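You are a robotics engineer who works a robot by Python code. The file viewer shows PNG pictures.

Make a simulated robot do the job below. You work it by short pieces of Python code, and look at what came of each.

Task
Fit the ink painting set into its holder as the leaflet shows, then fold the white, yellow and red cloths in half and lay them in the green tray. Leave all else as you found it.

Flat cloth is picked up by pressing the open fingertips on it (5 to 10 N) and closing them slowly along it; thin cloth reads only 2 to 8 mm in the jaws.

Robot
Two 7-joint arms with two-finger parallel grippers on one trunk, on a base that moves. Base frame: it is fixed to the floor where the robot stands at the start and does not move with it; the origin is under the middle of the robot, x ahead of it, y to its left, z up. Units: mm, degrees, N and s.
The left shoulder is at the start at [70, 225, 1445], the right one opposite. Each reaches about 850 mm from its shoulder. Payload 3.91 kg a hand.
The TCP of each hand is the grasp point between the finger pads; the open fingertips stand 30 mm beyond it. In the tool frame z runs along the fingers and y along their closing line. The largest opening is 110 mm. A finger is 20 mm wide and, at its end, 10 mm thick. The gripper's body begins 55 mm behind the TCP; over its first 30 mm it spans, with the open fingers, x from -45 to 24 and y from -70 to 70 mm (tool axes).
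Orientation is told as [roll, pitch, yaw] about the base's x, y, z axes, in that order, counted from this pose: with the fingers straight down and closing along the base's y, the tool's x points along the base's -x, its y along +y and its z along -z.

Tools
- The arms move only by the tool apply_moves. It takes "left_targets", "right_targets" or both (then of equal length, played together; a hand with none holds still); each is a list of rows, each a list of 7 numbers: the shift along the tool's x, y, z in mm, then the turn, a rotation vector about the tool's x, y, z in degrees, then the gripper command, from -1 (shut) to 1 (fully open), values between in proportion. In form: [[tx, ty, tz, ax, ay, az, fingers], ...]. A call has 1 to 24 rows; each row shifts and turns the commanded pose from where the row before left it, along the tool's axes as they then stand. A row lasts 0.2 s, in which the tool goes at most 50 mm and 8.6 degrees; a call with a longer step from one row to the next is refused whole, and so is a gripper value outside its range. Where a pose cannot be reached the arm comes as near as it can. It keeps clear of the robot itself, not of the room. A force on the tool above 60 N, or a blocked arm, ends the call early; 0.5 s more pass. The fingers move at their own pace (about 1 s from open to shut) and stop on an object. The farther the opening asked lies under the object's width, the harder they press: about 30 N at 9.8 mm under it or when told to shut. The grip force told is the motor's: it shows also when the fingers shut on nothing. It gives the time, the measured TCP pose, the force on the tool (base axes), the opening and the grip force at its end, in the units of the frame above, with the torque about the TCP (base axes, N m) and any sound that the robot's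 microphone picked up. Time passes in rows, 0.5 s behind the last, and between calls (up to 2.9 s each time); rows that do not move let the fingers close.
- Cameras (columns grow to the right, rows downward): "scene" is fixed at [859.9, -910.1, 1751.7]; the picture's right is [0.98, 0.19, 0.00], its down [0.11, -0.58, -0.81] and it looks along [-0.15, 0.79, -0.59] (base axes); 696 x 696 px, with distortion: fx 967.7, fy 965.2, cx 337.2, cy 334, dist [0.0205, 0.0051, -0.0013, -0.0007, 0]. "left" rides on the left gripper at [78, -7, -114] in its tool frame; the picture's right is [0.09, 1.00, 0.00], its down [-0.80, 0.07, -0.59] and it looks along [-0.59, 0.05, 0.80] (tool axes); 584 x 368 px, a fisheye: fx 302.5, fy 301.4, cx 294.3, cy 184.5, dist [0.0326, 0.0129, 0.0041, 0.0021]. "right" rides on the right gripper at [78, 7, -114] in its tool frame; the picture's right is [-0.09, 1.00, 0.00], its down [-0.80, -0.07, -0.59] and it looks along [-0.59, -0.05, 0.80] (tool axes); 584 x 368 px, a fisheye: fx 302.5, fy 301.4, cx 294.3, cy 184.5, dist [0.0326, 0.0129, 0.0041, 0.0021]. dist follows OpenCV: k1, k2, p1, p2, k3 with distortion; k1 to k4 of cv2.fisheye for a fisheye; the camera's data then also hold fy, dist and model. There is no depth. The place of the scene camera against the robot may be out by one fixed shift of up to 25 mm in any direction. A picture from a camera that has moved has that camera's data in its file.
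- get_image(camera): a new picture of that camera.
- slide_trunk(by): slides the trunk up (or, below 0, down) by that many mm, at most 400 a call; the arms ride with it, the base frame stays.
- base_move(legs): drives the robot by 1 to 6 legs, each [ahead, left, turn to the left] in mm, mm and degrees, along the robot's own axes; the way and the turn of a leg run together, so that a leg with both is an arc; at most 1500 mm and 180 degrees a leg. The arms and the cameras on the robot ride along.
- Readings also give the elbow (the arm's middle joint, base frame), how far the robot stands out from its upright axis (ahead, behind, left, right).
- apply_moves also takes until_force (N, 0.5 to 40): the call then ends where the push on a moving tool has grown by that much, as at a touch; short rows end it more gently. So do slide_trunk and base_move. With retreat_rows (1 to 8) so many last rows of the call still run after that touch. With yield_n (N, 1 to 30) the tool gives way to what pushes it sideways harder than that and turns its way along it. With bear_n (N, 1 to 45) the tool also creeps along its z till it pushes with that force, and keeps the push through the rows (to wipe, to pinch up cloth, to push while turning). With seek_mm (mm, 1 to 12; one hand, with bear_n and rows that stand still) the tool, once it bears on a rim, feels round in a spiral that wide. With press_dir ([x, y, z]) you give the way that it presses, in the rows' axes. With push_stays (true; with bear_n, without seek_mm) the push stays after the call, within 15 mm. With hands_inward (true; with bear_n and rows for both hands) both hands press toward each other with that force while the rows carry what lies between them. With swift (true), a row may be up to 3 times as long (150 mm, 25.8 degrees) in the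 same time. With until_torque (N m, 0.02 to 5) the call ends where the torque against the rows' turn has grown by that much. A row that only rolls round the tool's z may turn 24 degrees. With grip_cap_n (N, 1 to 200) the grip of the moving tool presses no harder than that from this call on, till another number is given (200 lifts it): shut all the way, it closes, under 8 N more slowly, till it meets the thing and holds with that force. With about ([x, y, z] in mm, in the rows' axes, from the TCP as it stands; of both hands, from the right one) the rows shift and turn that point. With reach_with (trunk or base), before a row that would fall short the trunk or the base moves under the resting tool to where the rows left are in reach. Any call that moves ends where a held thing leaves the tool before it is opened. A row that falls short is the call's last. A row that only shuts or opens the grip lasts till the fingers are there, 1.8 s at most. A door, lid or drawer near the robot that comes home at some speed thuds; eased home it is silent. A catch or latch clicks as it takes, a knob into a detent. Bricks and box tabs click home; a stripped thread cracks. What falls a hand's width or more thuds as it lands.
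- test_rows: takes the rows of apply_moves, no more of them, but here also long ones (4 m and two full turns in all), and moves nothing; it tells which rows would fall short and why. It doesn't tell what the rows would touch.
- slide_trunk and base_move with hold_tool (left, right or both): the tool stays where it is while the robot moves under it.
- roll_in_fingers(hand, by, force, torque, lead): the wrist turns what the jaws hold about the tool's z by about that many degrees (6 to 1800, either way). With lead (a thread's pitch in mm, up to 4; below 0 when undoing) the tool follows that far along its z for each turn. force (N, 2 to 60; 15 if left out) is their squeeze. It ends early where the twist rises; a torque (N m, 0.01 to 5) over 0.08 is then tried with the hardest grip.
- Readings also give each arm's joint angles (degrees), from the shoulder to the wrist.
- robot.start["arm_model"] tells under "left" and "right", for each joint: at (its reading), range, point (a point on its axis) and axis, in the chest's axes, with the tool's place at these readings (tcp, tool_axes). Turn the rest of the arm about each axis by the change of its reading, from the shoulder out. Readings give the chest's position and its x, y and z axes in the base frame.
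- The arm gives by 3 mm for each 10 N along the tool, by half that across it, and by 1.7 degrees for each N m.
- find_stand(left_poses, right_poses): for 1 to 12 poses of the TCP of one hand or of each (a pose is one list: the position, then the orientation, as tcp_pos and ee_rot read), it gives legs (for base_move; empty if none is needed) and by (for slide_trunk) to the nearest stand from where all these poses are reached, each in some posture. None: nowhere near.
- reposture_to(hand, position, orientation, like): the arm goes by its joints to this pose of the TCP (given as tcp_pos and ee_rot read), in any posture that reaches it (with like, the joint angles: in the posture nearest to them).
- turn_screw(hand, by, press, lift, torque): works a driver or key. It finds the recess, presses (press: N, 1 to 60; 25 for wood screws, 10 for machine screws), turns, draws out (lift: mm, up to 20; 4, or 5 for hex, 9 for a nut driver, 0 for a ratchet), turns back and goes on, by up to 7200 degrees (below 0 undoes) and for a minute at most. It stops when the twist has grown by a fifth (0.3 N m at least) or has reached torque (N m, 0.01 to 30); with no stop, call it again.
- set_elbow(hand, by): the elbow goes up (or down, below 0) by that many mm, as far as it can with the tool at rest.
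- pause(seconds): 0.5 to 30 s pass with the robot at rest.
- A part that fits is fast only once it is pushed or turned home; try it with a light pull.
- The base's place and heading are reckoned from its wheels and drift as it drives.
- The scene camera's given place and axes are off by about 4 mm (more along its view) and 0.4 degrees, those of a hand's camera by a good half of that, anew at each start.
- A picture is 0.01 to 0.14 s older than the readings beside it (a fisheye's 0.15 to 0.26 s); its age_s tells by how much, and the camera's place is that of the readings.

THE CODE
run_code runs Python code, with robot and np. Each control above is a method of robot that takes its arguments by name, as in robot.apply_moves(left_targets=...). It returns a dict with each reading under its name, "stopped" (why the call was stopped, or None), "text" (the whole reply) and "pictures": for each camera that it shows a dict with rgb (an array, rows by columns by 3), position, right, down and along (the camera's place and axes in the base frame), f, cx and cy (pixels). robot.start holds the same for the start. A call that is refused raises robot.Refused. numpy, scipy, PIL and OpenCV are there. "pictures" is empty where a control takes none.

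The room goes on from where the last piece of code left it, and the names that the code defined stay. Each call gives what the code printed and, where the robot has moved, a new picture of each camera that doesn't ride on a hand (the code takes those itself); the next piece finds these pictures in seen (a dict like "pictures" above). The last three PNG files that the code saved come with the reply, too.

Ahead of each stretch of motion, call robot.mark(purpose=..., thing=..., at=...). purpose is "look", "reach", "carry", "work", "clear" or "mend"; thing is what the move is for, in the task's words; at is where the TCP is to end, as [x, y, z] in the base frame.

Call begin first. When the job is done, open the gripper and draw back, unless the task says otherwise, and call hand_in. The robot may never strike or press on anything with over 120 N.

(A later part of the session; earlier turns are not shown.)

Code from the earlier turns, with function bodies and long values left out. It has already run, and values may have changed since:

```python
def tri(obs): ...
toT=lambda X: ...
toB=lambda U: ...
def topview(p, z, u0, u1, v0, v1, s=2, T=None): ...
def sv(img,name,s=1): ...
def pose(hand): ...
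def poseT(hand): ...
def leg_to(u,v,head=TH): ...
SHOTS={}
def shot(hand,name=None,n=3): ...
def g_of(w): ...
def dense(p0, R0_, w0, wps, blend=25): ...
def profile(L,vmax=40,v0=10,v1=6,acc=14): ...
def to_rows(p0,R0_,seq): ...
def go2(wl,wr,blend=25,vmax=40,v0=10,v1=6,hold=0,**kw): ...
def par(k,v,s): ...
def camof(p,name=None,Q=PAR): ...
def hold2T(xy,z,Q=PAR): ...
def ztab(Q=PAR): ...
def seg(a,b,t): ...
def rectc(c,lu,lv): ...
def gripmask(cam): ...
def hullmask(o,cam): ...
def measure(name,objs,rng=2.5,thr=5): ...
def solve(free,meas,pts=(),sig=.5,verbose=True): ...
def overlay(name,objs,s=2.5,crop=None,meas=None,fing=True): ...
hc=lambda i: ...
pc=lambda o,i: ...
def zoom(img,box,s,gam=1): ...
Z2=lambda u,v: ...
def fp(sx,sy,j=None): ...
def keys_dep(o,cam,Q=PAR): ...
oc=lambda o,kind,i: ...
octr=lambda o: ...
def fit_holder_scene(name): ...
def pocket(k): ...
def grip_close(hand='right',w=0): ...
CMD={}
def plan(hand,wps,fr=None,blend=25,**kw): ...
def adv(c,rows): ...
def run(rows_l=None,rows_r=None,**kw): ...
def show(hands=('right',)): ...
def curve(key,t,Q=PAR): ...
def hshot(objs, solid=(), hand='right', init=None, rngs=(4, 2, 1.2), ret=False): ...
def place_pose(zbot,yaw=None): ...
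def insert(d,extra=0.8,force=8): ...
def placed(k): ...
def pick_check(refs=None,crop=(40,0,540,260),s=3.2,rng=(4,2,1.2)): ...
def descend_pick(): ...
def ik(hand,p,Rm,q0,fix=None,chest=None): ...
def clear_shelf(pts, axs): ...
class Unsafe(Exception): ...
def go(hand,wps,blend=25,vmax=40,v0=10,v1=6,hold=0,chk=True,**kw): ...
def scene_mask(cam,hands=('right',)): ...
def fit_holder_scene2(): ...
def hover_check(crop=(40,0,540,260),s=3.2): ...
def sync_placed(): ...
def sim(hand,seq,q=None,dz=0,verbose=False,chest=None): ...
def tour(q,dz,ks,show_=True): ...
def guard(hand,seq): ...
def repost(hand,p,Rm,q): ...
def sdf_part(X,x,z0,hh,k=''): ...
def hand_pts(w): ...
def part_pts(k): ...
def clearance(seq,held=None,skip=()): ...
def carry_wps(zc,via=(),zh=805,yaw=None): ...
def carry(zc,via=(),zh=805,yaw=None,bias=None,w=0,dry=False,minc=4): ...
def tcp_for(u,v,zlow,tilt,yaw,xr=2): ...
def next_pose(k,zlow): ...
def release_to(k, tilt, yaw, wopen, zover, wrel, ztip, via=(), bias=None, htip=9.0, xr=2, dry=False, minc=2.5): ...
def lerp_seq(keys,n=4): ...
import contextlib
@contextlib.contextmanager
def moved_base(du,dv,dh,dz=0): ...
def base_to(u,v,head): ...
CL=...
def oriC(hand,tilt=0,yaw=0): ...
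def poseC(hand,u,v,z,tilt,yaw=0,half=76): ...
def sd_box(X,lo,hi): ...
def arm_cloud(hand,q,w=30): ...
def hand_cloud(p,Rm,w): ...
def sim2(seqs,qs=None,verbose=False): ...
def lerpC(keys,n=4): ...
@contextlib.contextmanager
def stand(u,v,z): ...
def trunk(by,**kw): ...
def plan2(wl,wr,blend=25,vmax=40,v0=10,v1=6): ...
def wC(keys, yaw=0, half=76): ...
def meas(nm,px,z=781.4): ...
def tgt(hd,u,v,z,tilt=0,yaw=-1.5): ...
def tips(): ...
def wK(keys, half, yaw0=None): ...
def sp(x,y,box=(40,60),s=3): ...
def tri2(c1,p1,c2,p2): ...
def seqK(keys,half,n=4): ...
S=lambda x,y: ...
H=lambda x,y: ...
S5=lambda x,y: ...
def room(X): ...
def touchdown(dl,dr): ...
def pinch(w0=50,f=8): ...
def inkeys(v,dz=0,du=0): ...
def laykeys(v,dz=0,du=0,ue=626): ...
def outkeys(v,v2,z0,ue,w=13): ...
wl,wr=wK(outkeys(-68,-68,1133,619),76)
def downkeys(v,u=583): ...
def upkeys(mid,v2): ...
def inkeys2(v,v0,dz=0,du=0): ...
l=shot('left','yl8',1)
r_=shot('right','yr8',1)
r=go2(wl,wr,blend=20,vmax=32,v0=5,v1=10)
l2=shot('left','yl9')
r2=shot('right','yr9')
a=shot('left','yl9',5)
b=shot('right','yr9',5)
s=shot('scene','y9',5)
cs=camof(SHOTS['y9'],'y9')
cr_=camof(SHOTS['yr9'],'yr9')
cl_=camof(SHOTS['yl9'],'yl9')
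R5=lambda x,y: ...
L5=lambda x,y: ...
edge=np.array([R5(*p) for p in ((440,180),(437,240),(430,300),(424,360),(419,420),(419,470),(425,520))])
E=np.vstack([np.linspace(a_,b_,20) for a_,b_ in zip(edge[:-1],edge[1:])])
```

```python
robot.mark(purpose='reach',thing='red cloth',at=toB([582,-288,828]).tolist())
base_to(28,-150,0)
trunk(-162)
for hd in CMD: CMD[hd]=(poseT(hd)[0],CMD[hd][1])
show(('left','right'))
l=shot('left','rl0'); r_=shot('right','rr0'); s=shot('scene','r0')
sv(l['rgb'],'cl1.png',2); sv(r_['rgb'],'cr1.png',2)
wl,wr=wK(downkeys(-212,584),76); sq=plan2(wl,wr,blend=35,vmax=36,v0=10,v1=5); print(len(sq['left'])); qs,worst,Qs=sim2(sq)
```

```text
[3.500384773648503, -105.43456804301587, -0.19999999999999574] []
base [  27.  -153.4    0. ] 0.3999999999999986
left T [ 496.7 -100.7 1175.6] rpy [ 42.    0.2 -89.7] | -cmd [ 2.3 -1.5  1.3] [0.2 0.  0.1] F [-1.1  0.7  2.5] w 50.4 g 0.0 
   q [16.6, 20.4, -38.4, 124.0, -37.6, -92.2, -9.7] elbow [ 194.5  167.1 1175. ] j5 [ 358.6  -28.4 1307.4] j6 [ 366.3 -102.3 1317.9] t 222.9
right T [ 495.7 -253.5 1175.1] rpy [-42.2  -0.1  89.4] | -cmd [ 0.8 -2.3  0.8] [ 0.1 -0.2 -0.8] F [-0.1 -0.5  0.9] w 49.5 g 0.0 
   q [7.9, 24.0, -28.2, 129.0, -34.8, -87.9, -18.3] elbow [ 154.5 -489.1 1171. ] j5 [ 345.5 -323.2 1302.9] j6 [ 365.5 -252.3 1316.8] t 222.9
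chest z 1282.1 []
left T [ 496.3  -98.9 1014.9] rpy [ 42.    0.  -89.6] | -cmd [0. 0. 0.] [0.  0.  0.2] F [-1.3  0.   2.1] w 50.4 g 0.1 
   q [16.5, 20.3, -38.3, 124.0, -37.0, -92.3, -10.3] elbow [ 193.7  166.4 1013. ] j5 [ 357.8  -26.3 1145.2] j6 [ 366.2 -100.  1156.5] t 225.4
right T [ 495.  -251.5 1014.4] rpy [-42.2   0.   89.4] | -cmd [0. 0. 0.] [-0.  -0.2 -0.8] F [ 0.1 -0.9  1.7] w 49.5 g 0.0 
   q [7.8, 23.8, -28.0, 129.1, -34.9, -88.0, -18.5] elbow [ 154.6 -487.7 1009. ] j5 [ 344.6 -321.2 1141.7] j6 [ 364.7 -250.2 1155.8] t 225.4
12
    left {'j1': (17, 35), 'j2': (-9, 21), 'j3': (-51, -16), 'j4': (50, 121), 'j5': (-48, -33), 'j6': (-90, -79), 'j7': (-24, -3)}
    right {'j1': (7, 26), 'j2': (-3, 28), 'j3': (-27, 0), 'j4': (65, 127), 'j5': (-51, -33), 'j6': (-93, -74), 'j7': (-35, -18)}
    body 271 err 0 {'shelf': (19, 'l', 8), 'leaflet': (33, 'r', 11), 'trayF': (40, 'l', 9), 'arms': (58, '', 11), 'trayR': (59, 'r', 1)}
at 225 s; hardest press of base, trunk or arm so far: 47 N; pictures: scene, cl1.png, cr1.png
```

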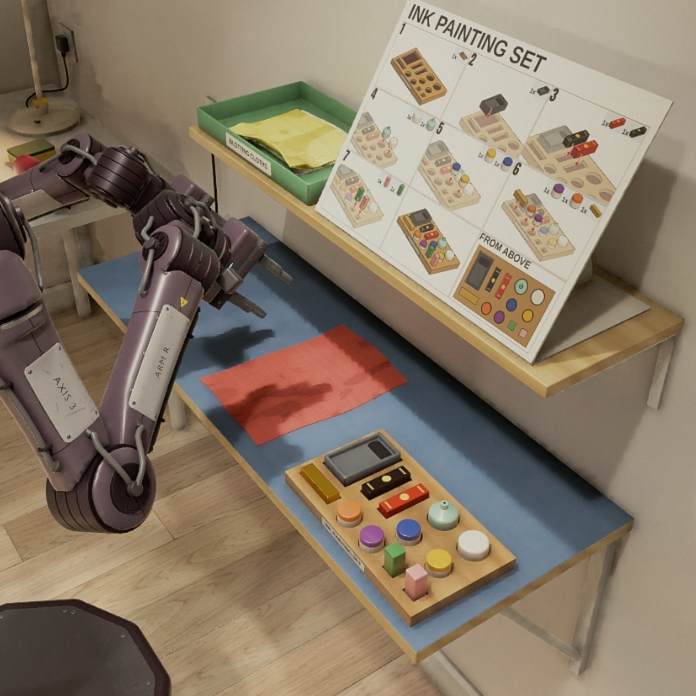

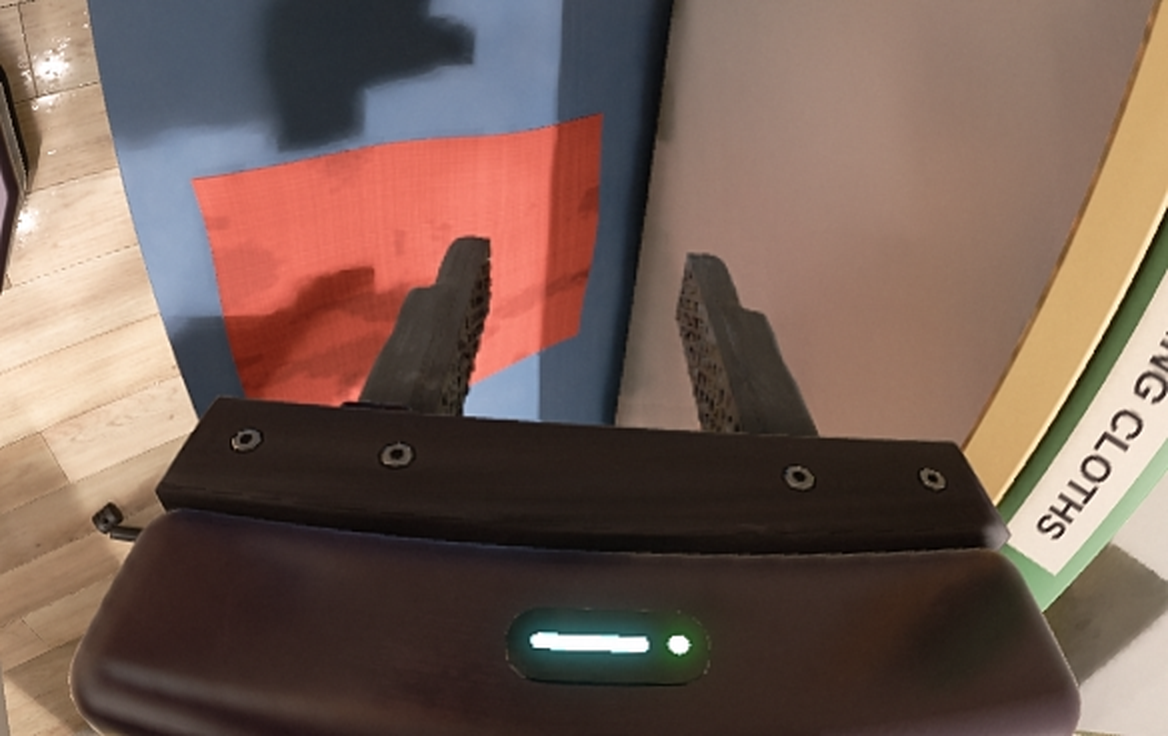

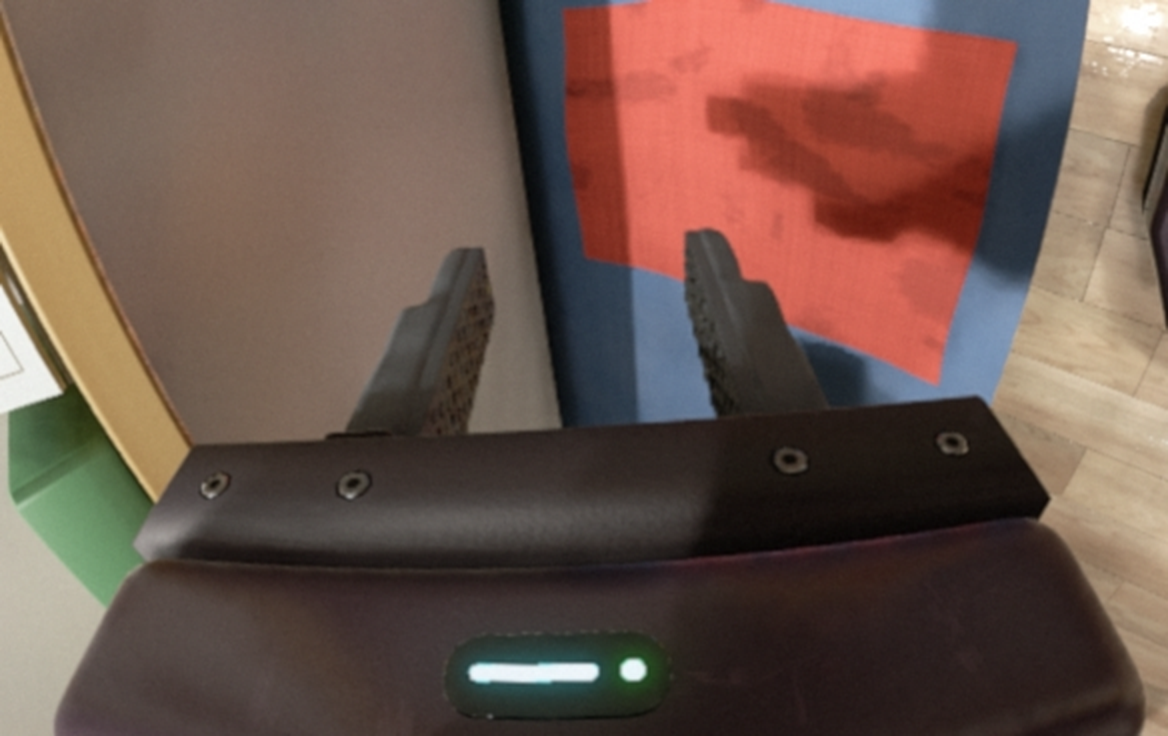

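```python
A=meas('rl0',[[192,180],[603,113],[579,337]]); B=meas('rr0',[[938,385],[1016,43],[564,10],[586,258]]); print(A);print(B,B.mean(0)); print(CL['red'])
import io
def quiet(f,*a,**k):
    with contextlib.redirect_stdout(io.StringIO()): return f(*a,**k)
for keys in (downkeys(-211,583),[(552,-211,915,38,0,50),(567,-211,826,21,-1,50),(583,-211,792,0,-1.5,50)],[(545,-185,915,38,0,50),(567,-205,826,21,-1,50),(583,-211,792,0,-1.5,50)],[(545,-225,915,38,0,50),(567,-215,826,21,-1,50),(583,-211,792,0,-1.5,50)],[(530,-205,900,25,0,50),(560,-211,820,12,-1,50),(583,-211,792,0,-1.5,50)],[(560,-205,900,45,0,50),(575,-211,825,28,-1,50),(583,-211,792,0,-1.5,50)]):
    wl,wr=wK(keys,76); sq=plan2(wl,wr,blend=35,vmax=36,v0=10,v1=5); qs,worst,Qs=quiet(sim2,sq); Q=np.array(Qs['left']); print(keys[0],Q[:,1].min().round(1),qs['left'],worst['shelf'],worst['set'])
t_=robot.test_rows(left_targets=to_rows(*CMD['left'],plan2(*wK(downkeys(-211,583),76),blend=35,vmax=36,v0=10,v1=5)['left'])); print(t_['text'])
```

```text
[[ 450.6 -115.4  781.4]
 [ 728.2 -118.2  781.4]
 [ 727.1 -313.2  781.4]]
[[ 447.7 -109.3  781.4]
 [ 444.8 -299.8  781.4]
 [ 720.1 -304.5  781.4]
 [ 725.  -113.7  781.4]] [ 584.4 -206.8  781.4]
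[[ 446.4 -117.4  781.4]
 [ 442.9 -306.9  781.4]
 [ 715.8 -313.9  781.4]
 [ 721.1 -122.1  781.4]]
(552, -211, 915, 38, 0, 50) -9.0 [ 35.5  -9.  -16.4  51.4 -48.4 -86.7 -24.8] (20, 'l', 8) (86, 'r', 11)
(552, -211, 915, 38, 0, 50) -8.6 [ 35.8  -8.6 -17.5  50.3 -47.9 -85.3 -24.8] (22, 'l', 8) (80, 'r', 11)
(545, -185, 915, 38, 0, 50) -8.7 [ 35.6  -8.7 -17.4  50.6 -47.  -85.5 -25.6] (24, 'l', 7) (80, 'r', 10)
(545, -225, 915, 38, 0, 50) -8.5 [ 36.   -8.5 -17.6  50.2 -48.3 -85.2 -24.4] (22, 'l', 8) (80, 'r', 11)
(530, -205, 900, 25, 0, 50) -9.5 [ 32.9  -9.5 -16.9  54.1 -36.7 -87.6 -35.7] (26, 'l', 6) (80, 'r', 9)
(560, -205, 900, 45, 0, 50) -6.4 [ 42.7  -6.4 -23.8  42.4 -63.5 -77.2  -6.8] (8, 'l', 9) (80, 'r', 12)
every row is in reach
at 225 s; hardest press of base, trunk or arm so far: 47 N; pictures: scene
```

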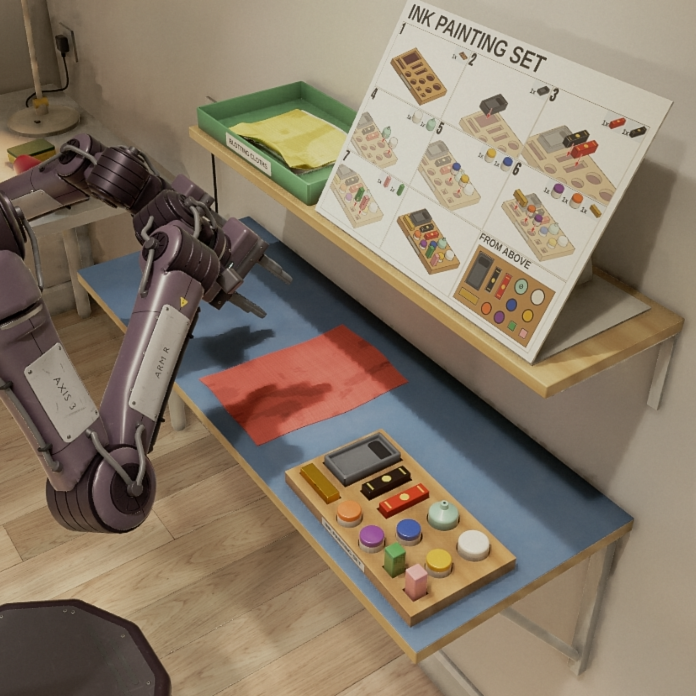

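```python
res=[]
for t1 in (38,40,42):
  for t2 in (21,23,25):
    for u2,z2 in ((568,826),(572,820)):
      keys=[(553,-205,910,t1,0,50),(u2,-209,z2,t2,-1,50),(585.5,-210,794,0,-1.5,50)]
      wl,wr=wK(keys,76); sq=plan2(wl,wr,blend=35,vmax=36,v0=10,v1=5); qs,worst,Qs=quiet(sim2,sq); Q=np.array(Qs['left'])
      low=min((hand_cloud(*x)[:,2].min()) for x in sq['left'])
      res.append((Q[:,1].min(),worst['shelf'][0],keys)); print(t1,t2,u2,Q[:,1].min().round(1),qs['left'],worst['shelf'],round(low))
```

```text
38 21 568 -8.6 [ 36.5  -8.6 -17.3  49.7 -48.4 -85.3 -24.4] (20, 'l', 8) 794
38 21 572 -8.5 [ 36.8  -8.5 -17.4  49.3 -49.3 -85.  -23.5] (21, 'l', 8) 794
38 23 568 -8.5 [ 36.8  -8.5 -17.4  49.3 -49.4 -85.  -23.4] (20, 'l', 8) 794
38 23 572 -8.4 [ 37.1  -8.4 -17.6  48.9 -50.3 -84.7 -22.5] (21, 'l', 8) 794
38 25 568 -8.4 [ 37.1  -8.4 -17.6  48.9 -50.4 -84.7 -22.4] (20, 'l', 8) 794
38 25 572 -8.3 [ 37.5  -8.3 -17.8  48.4 -51.4 -84.3 -21.4] (20, 'l', 8) 794
40 21 568 -8.4 [ 37.2  -8.4 -17.7  48.7 -50.7 -84.6 -22.1] (19, 'l', 8) 794
40 21 572 -8.2 [ 37.6  -8.2 -17.9  48.3 -51.7 -84.2 -21. ] (19, 'l', 8) 794
40 23 568 -8.2 [ 37.6  -8.2 -17.9  48.3 -51.7 -84.2 -21. ] (19, 'l', 8) 794
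40 23 572 -8.1 [ 38.   -8.1 -18.1  47.8 -52.7 -83.8 -19.9] (18, 'l', 8) 794
40 25 568 -8.1 [ 38.   -8.1 -18.1  47.8 -52.8 -83.8 -19.9] (18, 'l', 8) 794
40 25 572 -8.0 [ 38.4  -8.  -18.4  47.3 -53.8 -83.4 -18.7] (18, 'l', 8) 794
42 21 568 -8.1 [ 38.2  -8.1 -18.3  47.6 -53.2 -83.6 -19.4] (17, 'l', 8) 794
42 21 572 -7.9 [ 38.6  -7.9 -18.6  47.  -54.4 -83.1 -18.1] (16, 'l', 8) 794
42 23 568 -7.9 [ 38.6  -7.9 -18.6  47.1 -54.3 -83.2 -18.2] (16, 'l', 8) 794
42 23 572 -7.8 [ 39.1  -7.8 -19.   46.5 -55.4 -82.7 -16.9] (15, 'l', 8) 794
42 25 568 -7.8 [ 39.1  -7.8 -18.9  46.5 -55.4 -82.7 -17. ] (15, 'l', 8) 794
42 25 572 -7.6 [ 39.6  -7.6 -19.4  45.9 -56.6 -82.1 -15.6] (15, 'l', 8) 794
at 225 s; hardest press of base, trunk or arm so far: 47 N; pictures: none, as the robot has not moved
```

```python
keys=[(553,-205,910,40,0,50),(571,-209,822,21,-1,50),(585.5,-210,797,0,-1.5,50)]
wl,wr=wK(keys,76); sq=plan2(wl,wr,blend=35,vmax=36,v0=10,v1=5); qs,worst,Qs=sim2(sq)
r=go2(wl,wr,blend=35,vmax=36,v0=10,v1=5,hold=2)
print(r['stopped']); show(('left','right'))
l=shot('left','rl1'); r_=shot('right','rr1')
sv(l['rgb'],'cl1.png',2); sv(r_['rgb'],'cr1.png',2)
```

```text
left {'j1': (17, 37), 'j2': (-8, 24), 'j3': (-55, -17), 'j4': (48, 121), 'j5': (-52, -31), 'j6': (-90, -77), 'j7': (-21, 0)}
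    right {'j1': (7, 28), 'j2': (-2, 33), 'j3': (-35, 0), 'j4': (62, 127), 'j5': (-56, -29), 'j6': (-92, -71), 'j7': (-29, -14)}
    body 278 err 0 {'shelf': (18, 'l', 8), 'leaflet': (34, 'r', 11), 'trayF': (37, 'l', 8), 'arms': (58, '', 11), 'trayR': (61, 'r', 7)}
None
left T [ 588.1 -133.9  825.6] rpy [  0.1   0.  -91.6] | -cmd [ 0.6  0.1 -1.4] [-0.  -0.1 -0.1] F [-1.4 -0.1  0.6] w 50.4 g 0.0 
   q [36.3, -8.4, -17.0, 50.8, -52.1, -85.8, -21.1] elbow [ 288.4   24.4 1055. ] j5 [ 560.5  -63.5 1023. ] j6 [ 585.6 -134.  1017.6] t 228.3
right T [ 584.6 -287.6  825.8] rpy [ 0.   0.1 87.9] | -cmd [ 1.1 -1.6 -1.2] [-0.1  0.  -0.6] F [ 1.2 -0.1  2.7] w 49.5 g 0.1 
   q [27.8, -2.7, -0.5, 63.9, -57.5, -92.7, -28.6] elbow [ 256.2 -361.1 1027. ] j5 [ 543.8 -351.9 1013.9] j6 [ 582.  -287.4 1017.4] t 228.3
at 228 s; hardest press of base, trunk or arm so far: 47 N; pictures: scene, cl1.png, cr1.png
```

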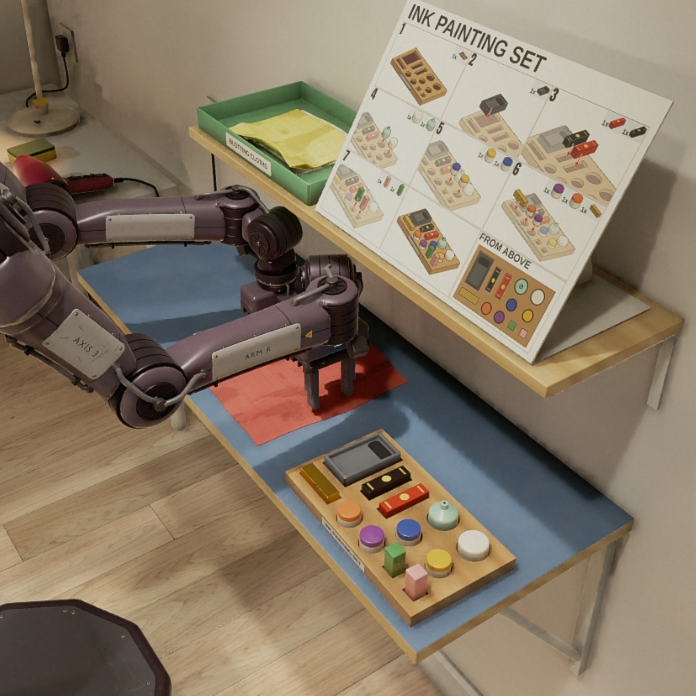

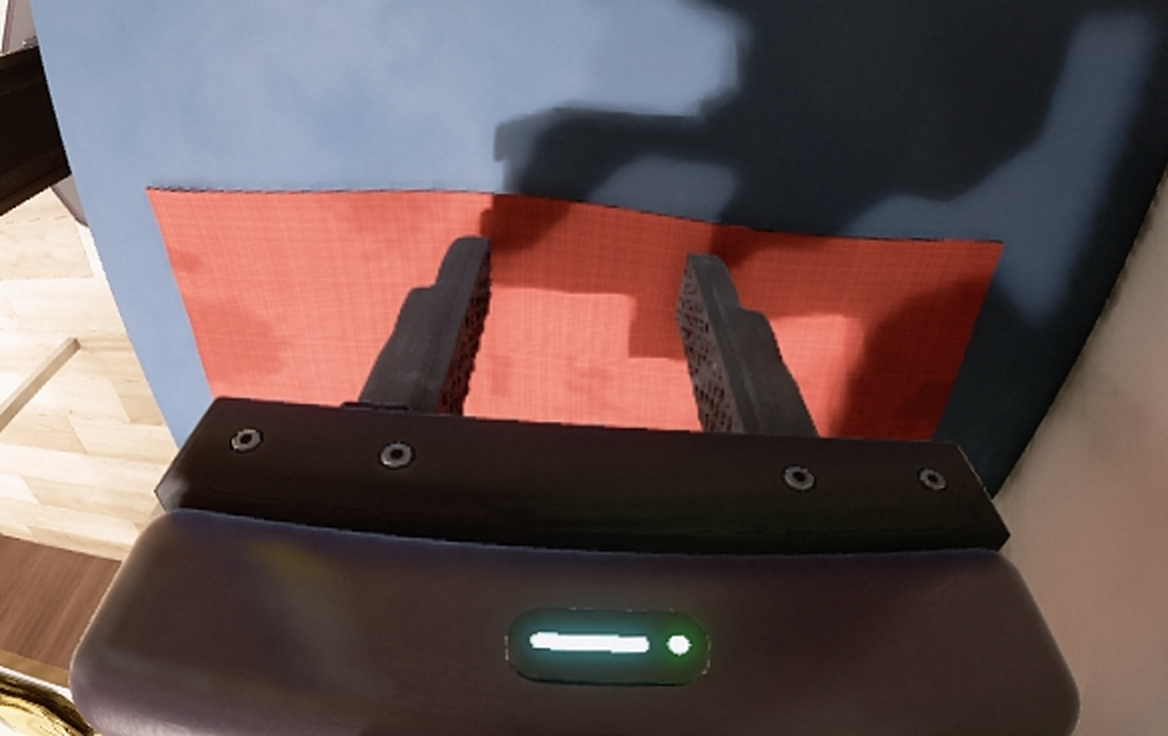

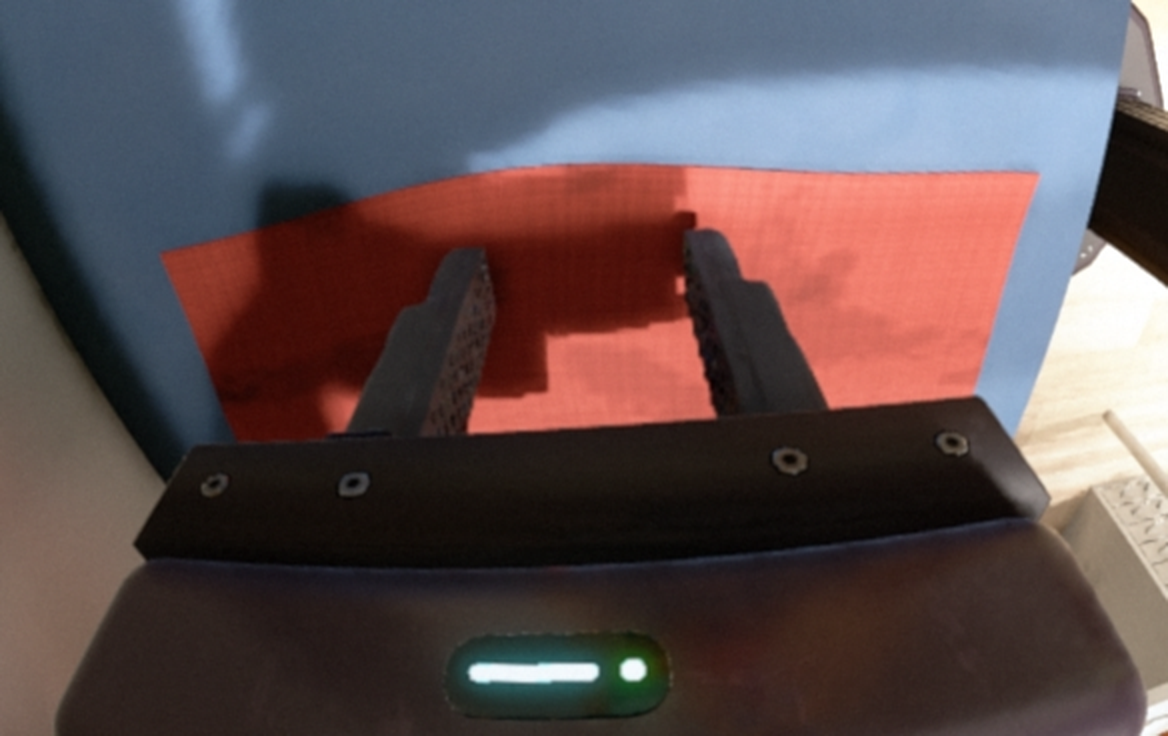

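```python
A=meas('rl1',[[146,187],[1003,242],[570,199]]); B=meas('rr1',[[1038,173],[161,254],[590,164]]); print(A,(A[0]+A[1])/2); print(B,(B[0]+B[1])/2)
# wanted end places from the two good pinches: left = mid+0.2, right = mid+2.5 ; 18.5 / 20.5 mm inside the edges
pl=poseT('left')[0]; pr=poseT('right')[0]
dl=[(A[0,0]+A[1,0])/2+.2-.7-pl[0],A[2,1]-18.5-pl[1]]; dr=[(B[0,0]+B[1,0])/2+2.5-.9-pr[0],B[2,1]+20.5-pr[1]]
print(dl,dr); assert max(map(abs,dl+dr))<7
w=[]
for hd,d in (('left',dl),('right',dr)):
    p=CMD[hd][0].copy(); p[:2]+=d; p[2]=814.5; w.append([(p,None,50)])
r=go2(w[0],w[1],v0=7,v1=4,vmax=10); print(r['stopped']); show(('left','right'))
robot.mark(purpose='work',thing='red cloth',at=toB(w[1][0][0]-[0,0,3]).tolist())
r=pinch(); show(('left','right'))
l=shot('left','rl2'); r_=shot('right','rr2')
sv(l['rgb'],'cl2.png',2); sv(r_['rgb'],'cr2.png',2)
```

```text
[[ 451.4 -113.8  781.4]
 [ 724.1 -117.8  781.4]
 [ 584.2 -119.1  781.4]] [ 587.7 -115.8  781.4]
[[ 445.4 -302.2  781.4]
 [ 718.1 -308.   781.4]
 [ 579.6 -311.1  781.4]] [ 581.7 -305.1  781.4]
[-0.8855446174336521, -3.680545381421666] [-1.2786885167960236, -3.0038651206809277]
None
left T [ 587.4 -137.2  812.8] rpy [  0.1   0.1 -91.6] | -cmd [ 0.8  0.5 -1.7] [ 0.1 -0.1 -0.1] F [-3.4  0.9  2.8] w 50.4 g 0.2 
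   q [36.8, -7.9, -19.7, 48.5, -49.9, -82.8, -21.6] elbow [ 290.5   26.4 1056. ] j5 [ 559.   -67.9 1013.9] j6 [ 584.6 -137.9 1004.5] t 229.2
right T [ 583.6 -290.4  813.3] rpy [ 0.   0.1 87.9] | -cmd [ 1.3 -1.4 -1.2] [-0.1  0.  -0.6] F [ 2.2 -0.3  1.9] w 49.5 g 0.2 
   q [27.6, -1.0, -2.8, 62.4, -56.3, -89.7, -28.6] elbow [ 256.1 -369.6 1026. ] j5 [ 542.3 -354.5 1004.4] j6 [ 580.4 -289.9 1004. ] t 229.2
  rebased left [ 1.3 -0.  -2.9]
  rebased right [ 1.3 -1.5 -2.6]
None
left T [ 587.9 -137.7  811.6] rpy [  0.2   0.  -91.6] | -cmd [0. 0. 0.] [-0.  -0.2 -0.1] F [-3.   0.1  8.3] w 2.7 g 10.0 
   q [37.3, -7.8, -20.2, 47.5, -49.3, -82.0, -22.0] elbow [ 292.7   27.1 1057.9] j5 [ 558.9  -68.  1013.4] j6 [ 584.9 -137.7 1003.1] t 239.3
right T [ 583.5 -290.5  811.9] rpy [-0.4  0.2 87.7] | -cmd [0. 0. 0.] [-0.2 -0.4 -0.8] F [ 1.1 -1.2  7.6] w 2.4 g 25.6 
   q [27.7, -0.5, -3.7, 62.1, -55.7, -88.7, -28.3] elbow [ 256.7 -371.7 1026. ] j5 [ 541.2 -354.2 1004.4] j6 [ 579.4 -289.7 1002.9] t 239.3
at 239 s; hardest press of base, trunk or arm so far: 47 N; pictures: scene, cl2.png, cr2.png
```

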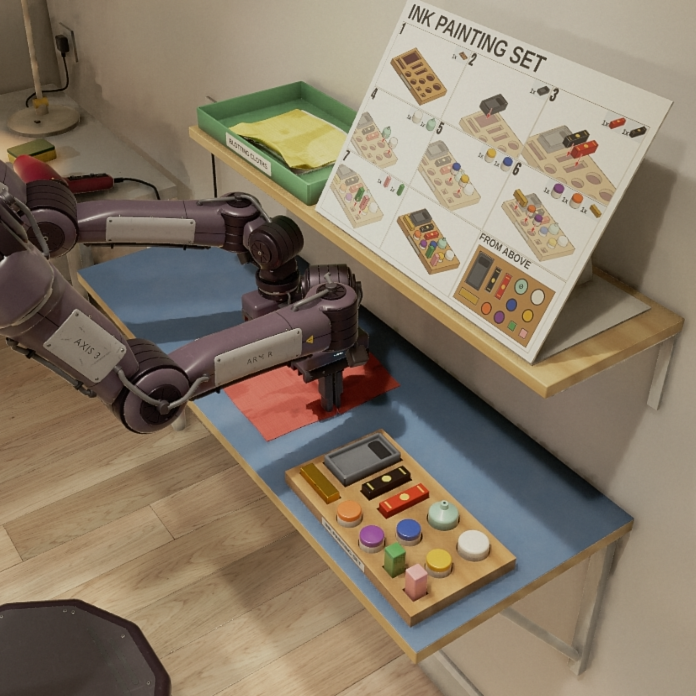

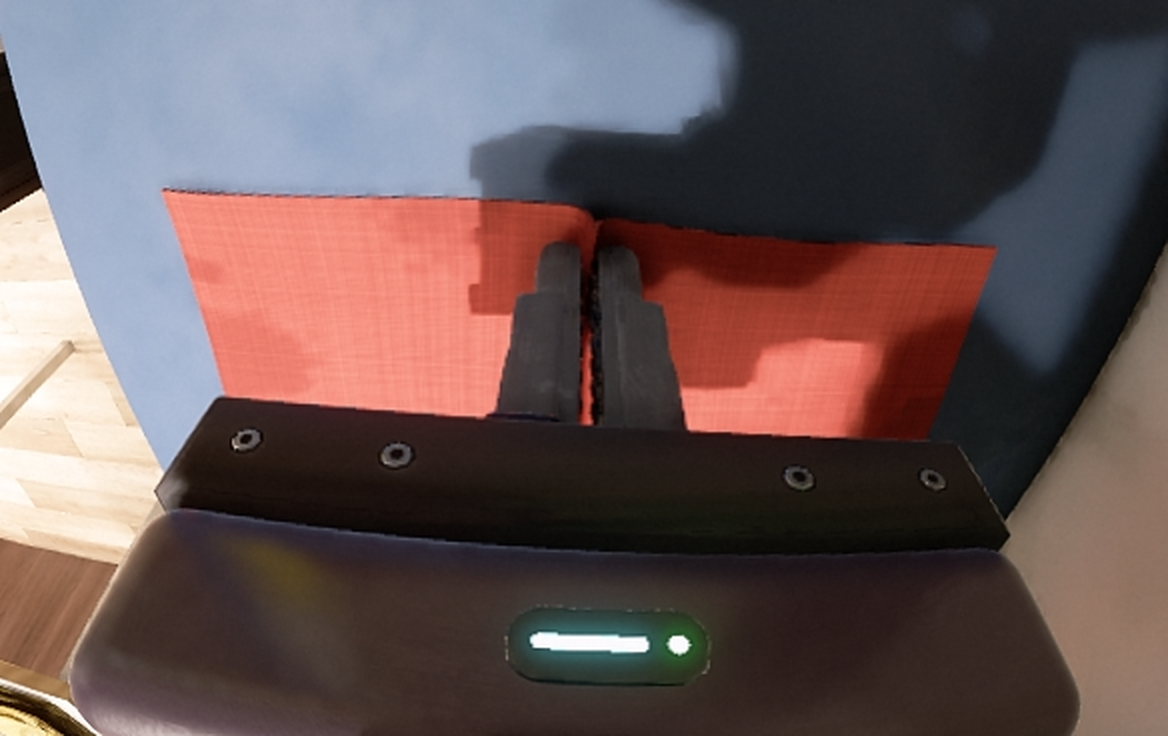

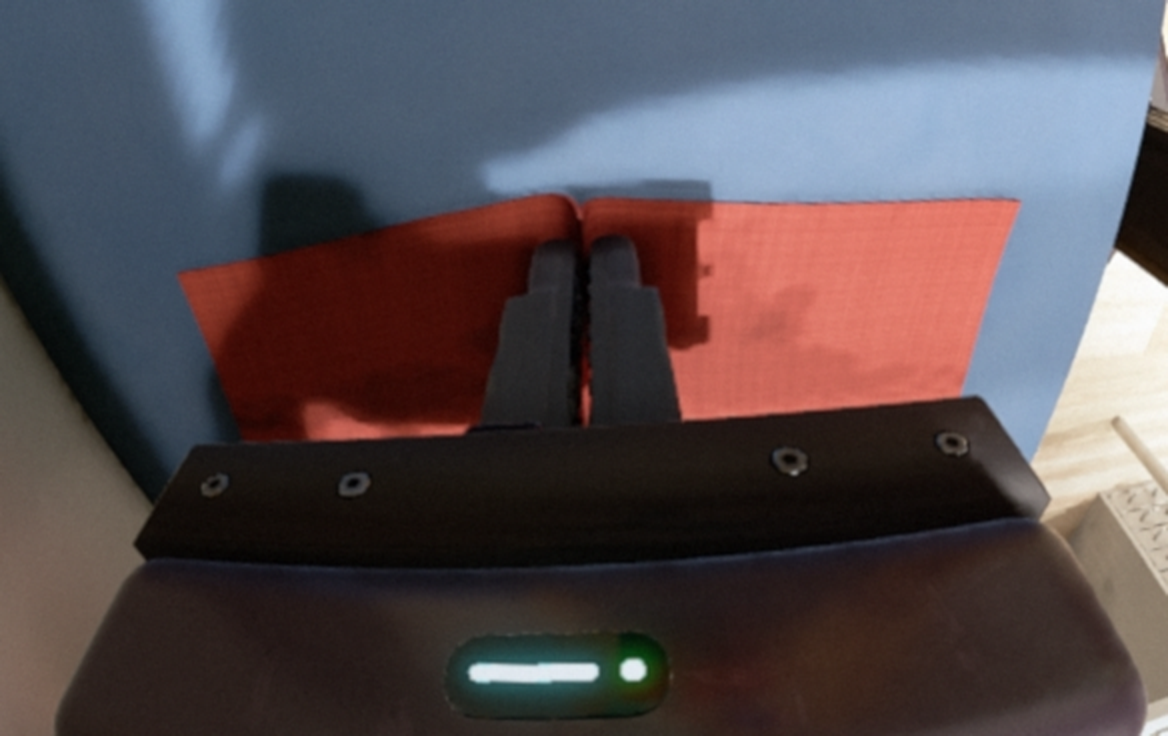

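```python
t=tips(); mid=(t['left']+t['right'])/2; half=np.linalg.norm(t['left']-t['right'])/2; print(mid,half)
def upkeys(mid,v2): return [(mid[0]-1,mid[1],795,4,-1.3,0),(572,mid[1],832,22,-.7,0),(556,mid[1],922,38,0,0),(514,v2,1005,43,0,0)]
wl,wr=wK(upkeys(mid,-160),half)
sq=plan2(wl,wr,blend=30,vmax=26,v0=5,v1=8); print(len(sq['left'])); qs,worst,Qs=sim2(sq)
assert min(v[0] for v in worst.values())>=15 and min(np.array(Qs[h])[:,5].min() for h in Qs)>-96.5
robot.mark(purpose='work',thing='red cloth',at=toB(wr[-1][0]).tolist())
r=go2(wl,wr,blend=30,vmax=26,v0=5,v1=8,hold=1)
print(r['stopped']); show(('left','right'))
l=shot('left','rl3'); r_=shot('right','rr3'); s=shot('scene','r3')
sv(np.vstack([l['rgb'],r_['rgb']]),'z3.png',1.6); sv(zoom(s['rgb'],(130,150,370,410),3,.8),'z.png')
```

```text
[ 585.7 -214.1  781.8] 76.40539902389098
15
    left {'j1': (13, 37), 'j2': (-7, 20), 'j3': (-48, -20), 'j4': (48, 126), 'j5': (-50, -37), 'j6': (-92, -78), 'j7': (-21, 0)}
    right {'j1': (9, 27), 'j2': (0, 28), 'j3': (-27, -3), 'j4': (62, 128), 'j5': (-57, -40), 'j6': (-90, -74), 'j7': (-28, -13)}
    body 281 err 0 {'shelf': (19, 'l', 2), 'trayF': (39, 'l', 2), 'leaflet': (43, 'r', 1), 'trayR': (55, 'r', 11), 'arms': (59, '', 14)}
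None
left T [ 492.6  -83.9 1024.9] rpy [ 42.9   0.1 -90. ] | -cmd [-0.9 -0.3 -2. ] [0.1 0.1 0. ] F [-0.4  2.2  2.4] w 2.7 g 10.2 
   q [13.2, 19.5, -33.1, 127.0, -41.4, -92.5, -11.0] elbow [ 178.8  164.6 1007. ] j5 [ 352.2  -10.8 1153.1] j6 [ 360.5  -84.4 1165.1] t 243.0
right T [ 492.7 -234.8 1023.8] rpy [-43.2  -0.1  89.3] | -cmd [-0.8  1.6 -3.1] [ 0.1 -0.2 -0.7] F [-0.8 -0.6  2.5] w 2.4 g 25.9 
   q [10.9, 22.0, -30.6, 128.9, -39.7, -90.7, -12.5] elbow [ 169.6 -478.8 1009. ] j5 [ 347.6 -306.5 1151.4] j6 [ 359.5 -233.4 1163.5] t 243.0
at 243 s; hardest press of base, trunk or arm so far: 47 N; pictures: scene, z3.png, z.png
```

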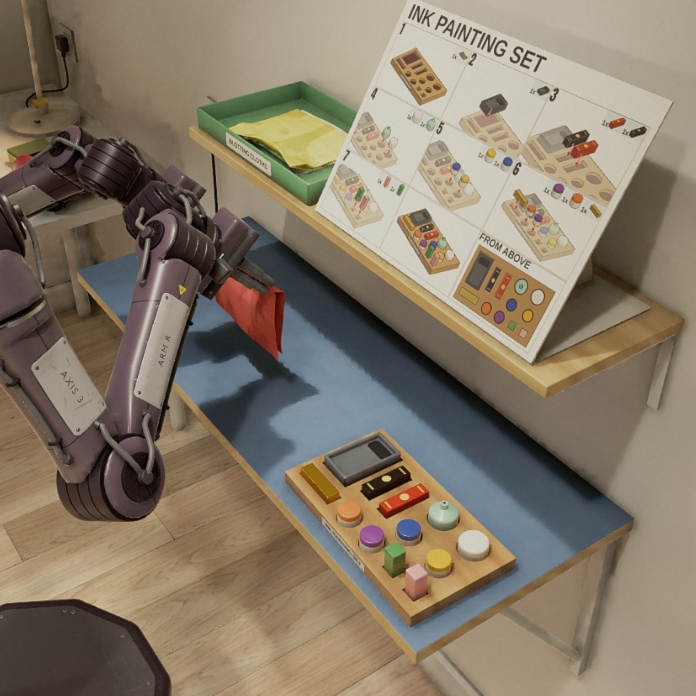

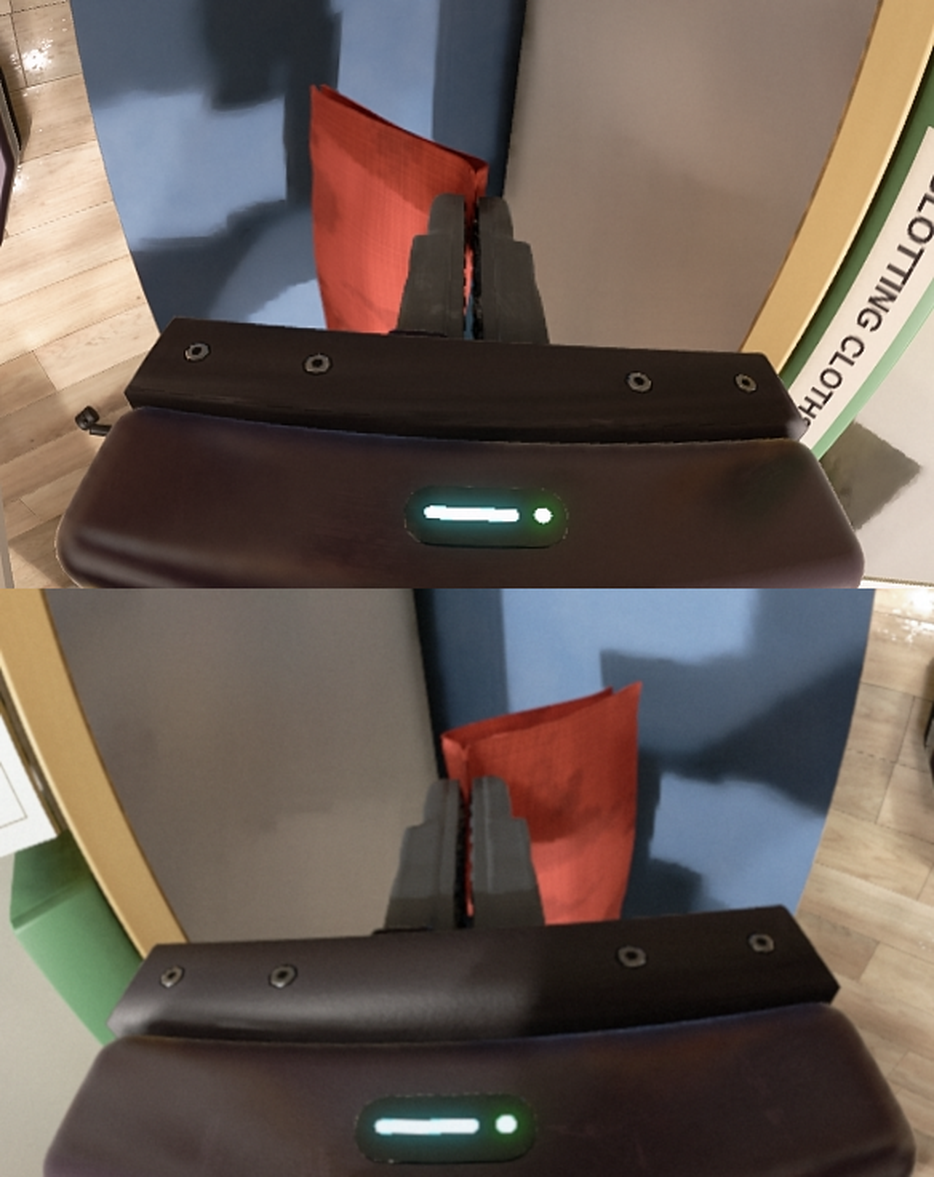

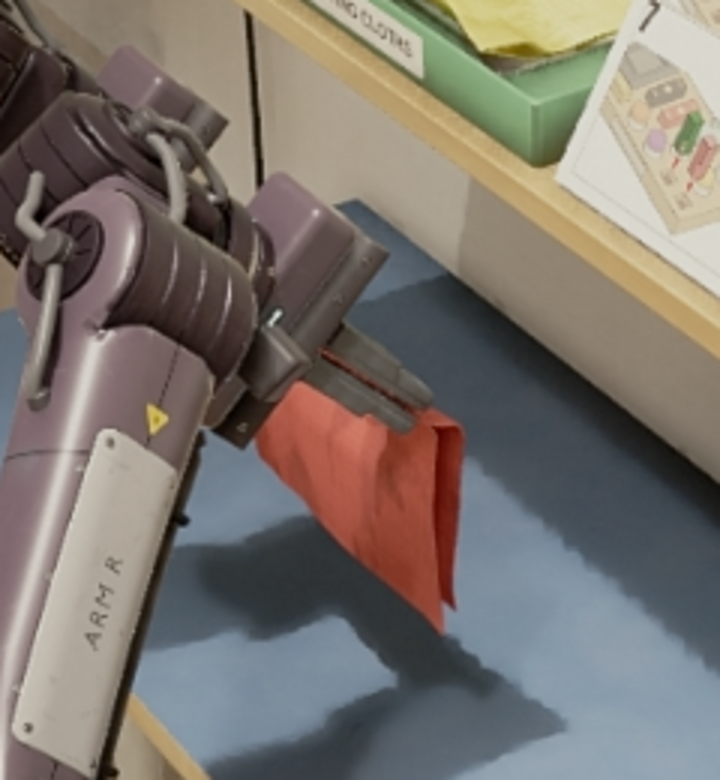

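```python
robot.mark(purpose='carry',thing='red cloth',at=toB(poseC('right',617,-66,1141,26,0,half)[0]).tolist())
trunk(162)
for hd in CMD: CMD[hd]=(poseT(hd)[0],CMD[hd][1])
t=tips(); print(t,np.linalg.norm(t['left']-t['right'])/2)
l=shot('left','rl4'); r_=shot('right','rr4'); s=shot('scene','r4')
sv(l['rgb'],'cl4.png',2); sv(r_['rgb'],'cr4.png',2)
wl,wr=wK(inkeys2(-66,-160,8,-8),half-.6); sq=plan2(wl,wr,blend=35,vmax=26,v0=8,v1=4); print(len(sq['left'])); qs,worst,Qs=sim2(sq,verbose=True)
print(np.array([ (a[0]+a[1]@[0,0,30]) for a in sq['right']]))
```

```text
chest z 1444.4 []
{'right': array([ 513.4, -235.2, 1163. ]), 'left': array([ 513.6,  -83.4, 1164.4])} 75.92636235195255
16
0 [ 13.6  20.3 -32.6 127.5 -41.6 -91.7 -10.8] [ 11.8  21.7 -30.8 128.6 -40.2 -90.6 -12.6]
1 [ 13.9  21.4 -30.8 129.8 -41.9 -91.4 -11.3] [ 15.5  22.  -33.6 129.2 -40.1 -92.1 -10.4]
2 [ 14.2  22.5 -28.5 132.4 -42.2 -90.7 -12.1] [ 20.1  21.9 -36.7 129.6 -40.2 -93.9  -7.9]
3 [ 14.5  23.4 -26.  134.7 -42.5 -89.9 -13.2] [ 24.7  21.3 -39.5 129.6 -40.4 -95.8  -5.7]
4 [ 15.   24.4 -23.3 136.5 -42.8 -88.5 -14.1] [ 29.5  20.6 -42.3 129.1 -40.8 -97.3  -3.3]
5 [ 16.2  25.9 -21.1 136.6 -43.  -86.  -14.3] [ 34.7  20.1 -45.2 127.  -41.4 -97.4  -0.4]
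6 [ 15.4  19.8 -15.2 134.  -43.7 -85.4 -21.9] [ 36.7  16.5 -44.1 122.7 -41.1 -97.2  -2.7]
7 [ 16.7  16.1 -11.4 130.1 -44.4 -84.1 -26.6] [ 39.8  14.  -44.2 117.3 -40.9 -95.6  -3.3]
8 [ 19.3  14.4  -9.4 125.5 -44.9 -82.7 -29. ] [ 43.   12.4 -44.5 111.8 -40.7 -93.2  -3.5]
9 [ 22.7  10.2  -7.2 119.6 -46.1 -83.5 -32.6] [ 44.3   9.5 -42.  105.8 -40.9 -91.4  -6.1]
10 [ 26.8   8.   -6.5 113.1 -46.3 -84.  -34.5] [ 45.8   6.9 -39.4  99.5 -41.3 -89.3  -8.7]
11 [ 31.    6.8  -6.4 106.1 -46.1 -84.  -35.9] [ 47.9   4.6 -37.2  92.8 -41.5 -87.1 -11. ]
12 [ 35.2   7.2  -7.6  99.2 -44.9 -82.5 -36.3] [ 50.8   3.4 -36.6  85.8 -41.1 -84.1 -12.4]
13 [ 38.9   7.8  -9.1  92.7 -43.5 -80.6 -36.8] [ 53.9   2.4 -36.7  79.1 -40.2 -81.  -13.7]
14 [ 41.2   8.1 -10.1  88.7 -42.6 -79.4 -37.2] [ 55.8   1.8 -36.8  74.9 -39.6 -79.  -14.5]
15 [ 41.8   8.2 -10.4  87.5 -42.3 -79.  -37.3] [ 56.4   1.6 -36.9  73.6 -39.4 -78.5 -14.8]
    left {'j1': (13, 41), 'j2': (6, 25), 'j3': (-32, -6), 'j4': (87, 136), 'j5': (-46, -41), 'j6': (-91, -79), 'j7': (-37, -10)}
    right {'j1': (11, 56), 'j2': (1, 21), 'j3': (-45, -30), 'j4': (73, 129), 'j5': (-41, -39), 'j6': (-97, -78), 'j7': (-14, 0)}
    body 342 err 0 {'wall': (30, 'l', 15), 'leaflet': (53, 'r', 15), 'arms': (58, '', 15), 'trayF': (66, 'r', 0), 'trayR': (66, 'r', 0)}
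[[ 515.  -231.8 1170.4]
 [ 519.3 -222.4 1190.8]
 [ 524.2 -211.3 1215.1]
 [ 529.1 -200.2 1239.4]
 [ 534.7 -189.  1262.9]
 [ 546.3 -177.8 1279.9]
 [ 563.8 -166.4 1287.9]
 [ 586.4 -155.  1290.8]
 [ 609.7 -146.5 1291.7]
 [ 633.5 -142.3 1289.2]
 [ 658.  -141.8 1284.3]
 [ 682.6 -141.8 1278.7]
 [ 707.1 -141.8 1272.7]
 [ 729.3 -141.8 1266.6]
 [ 742.2 -141.8 1263. ]
 [ 746.  -141.8 1262. ]]
at 246 s; hardest press of base, trunk or arm so far: 47 N; pictures: scene, cl4.png, cr4.png
```

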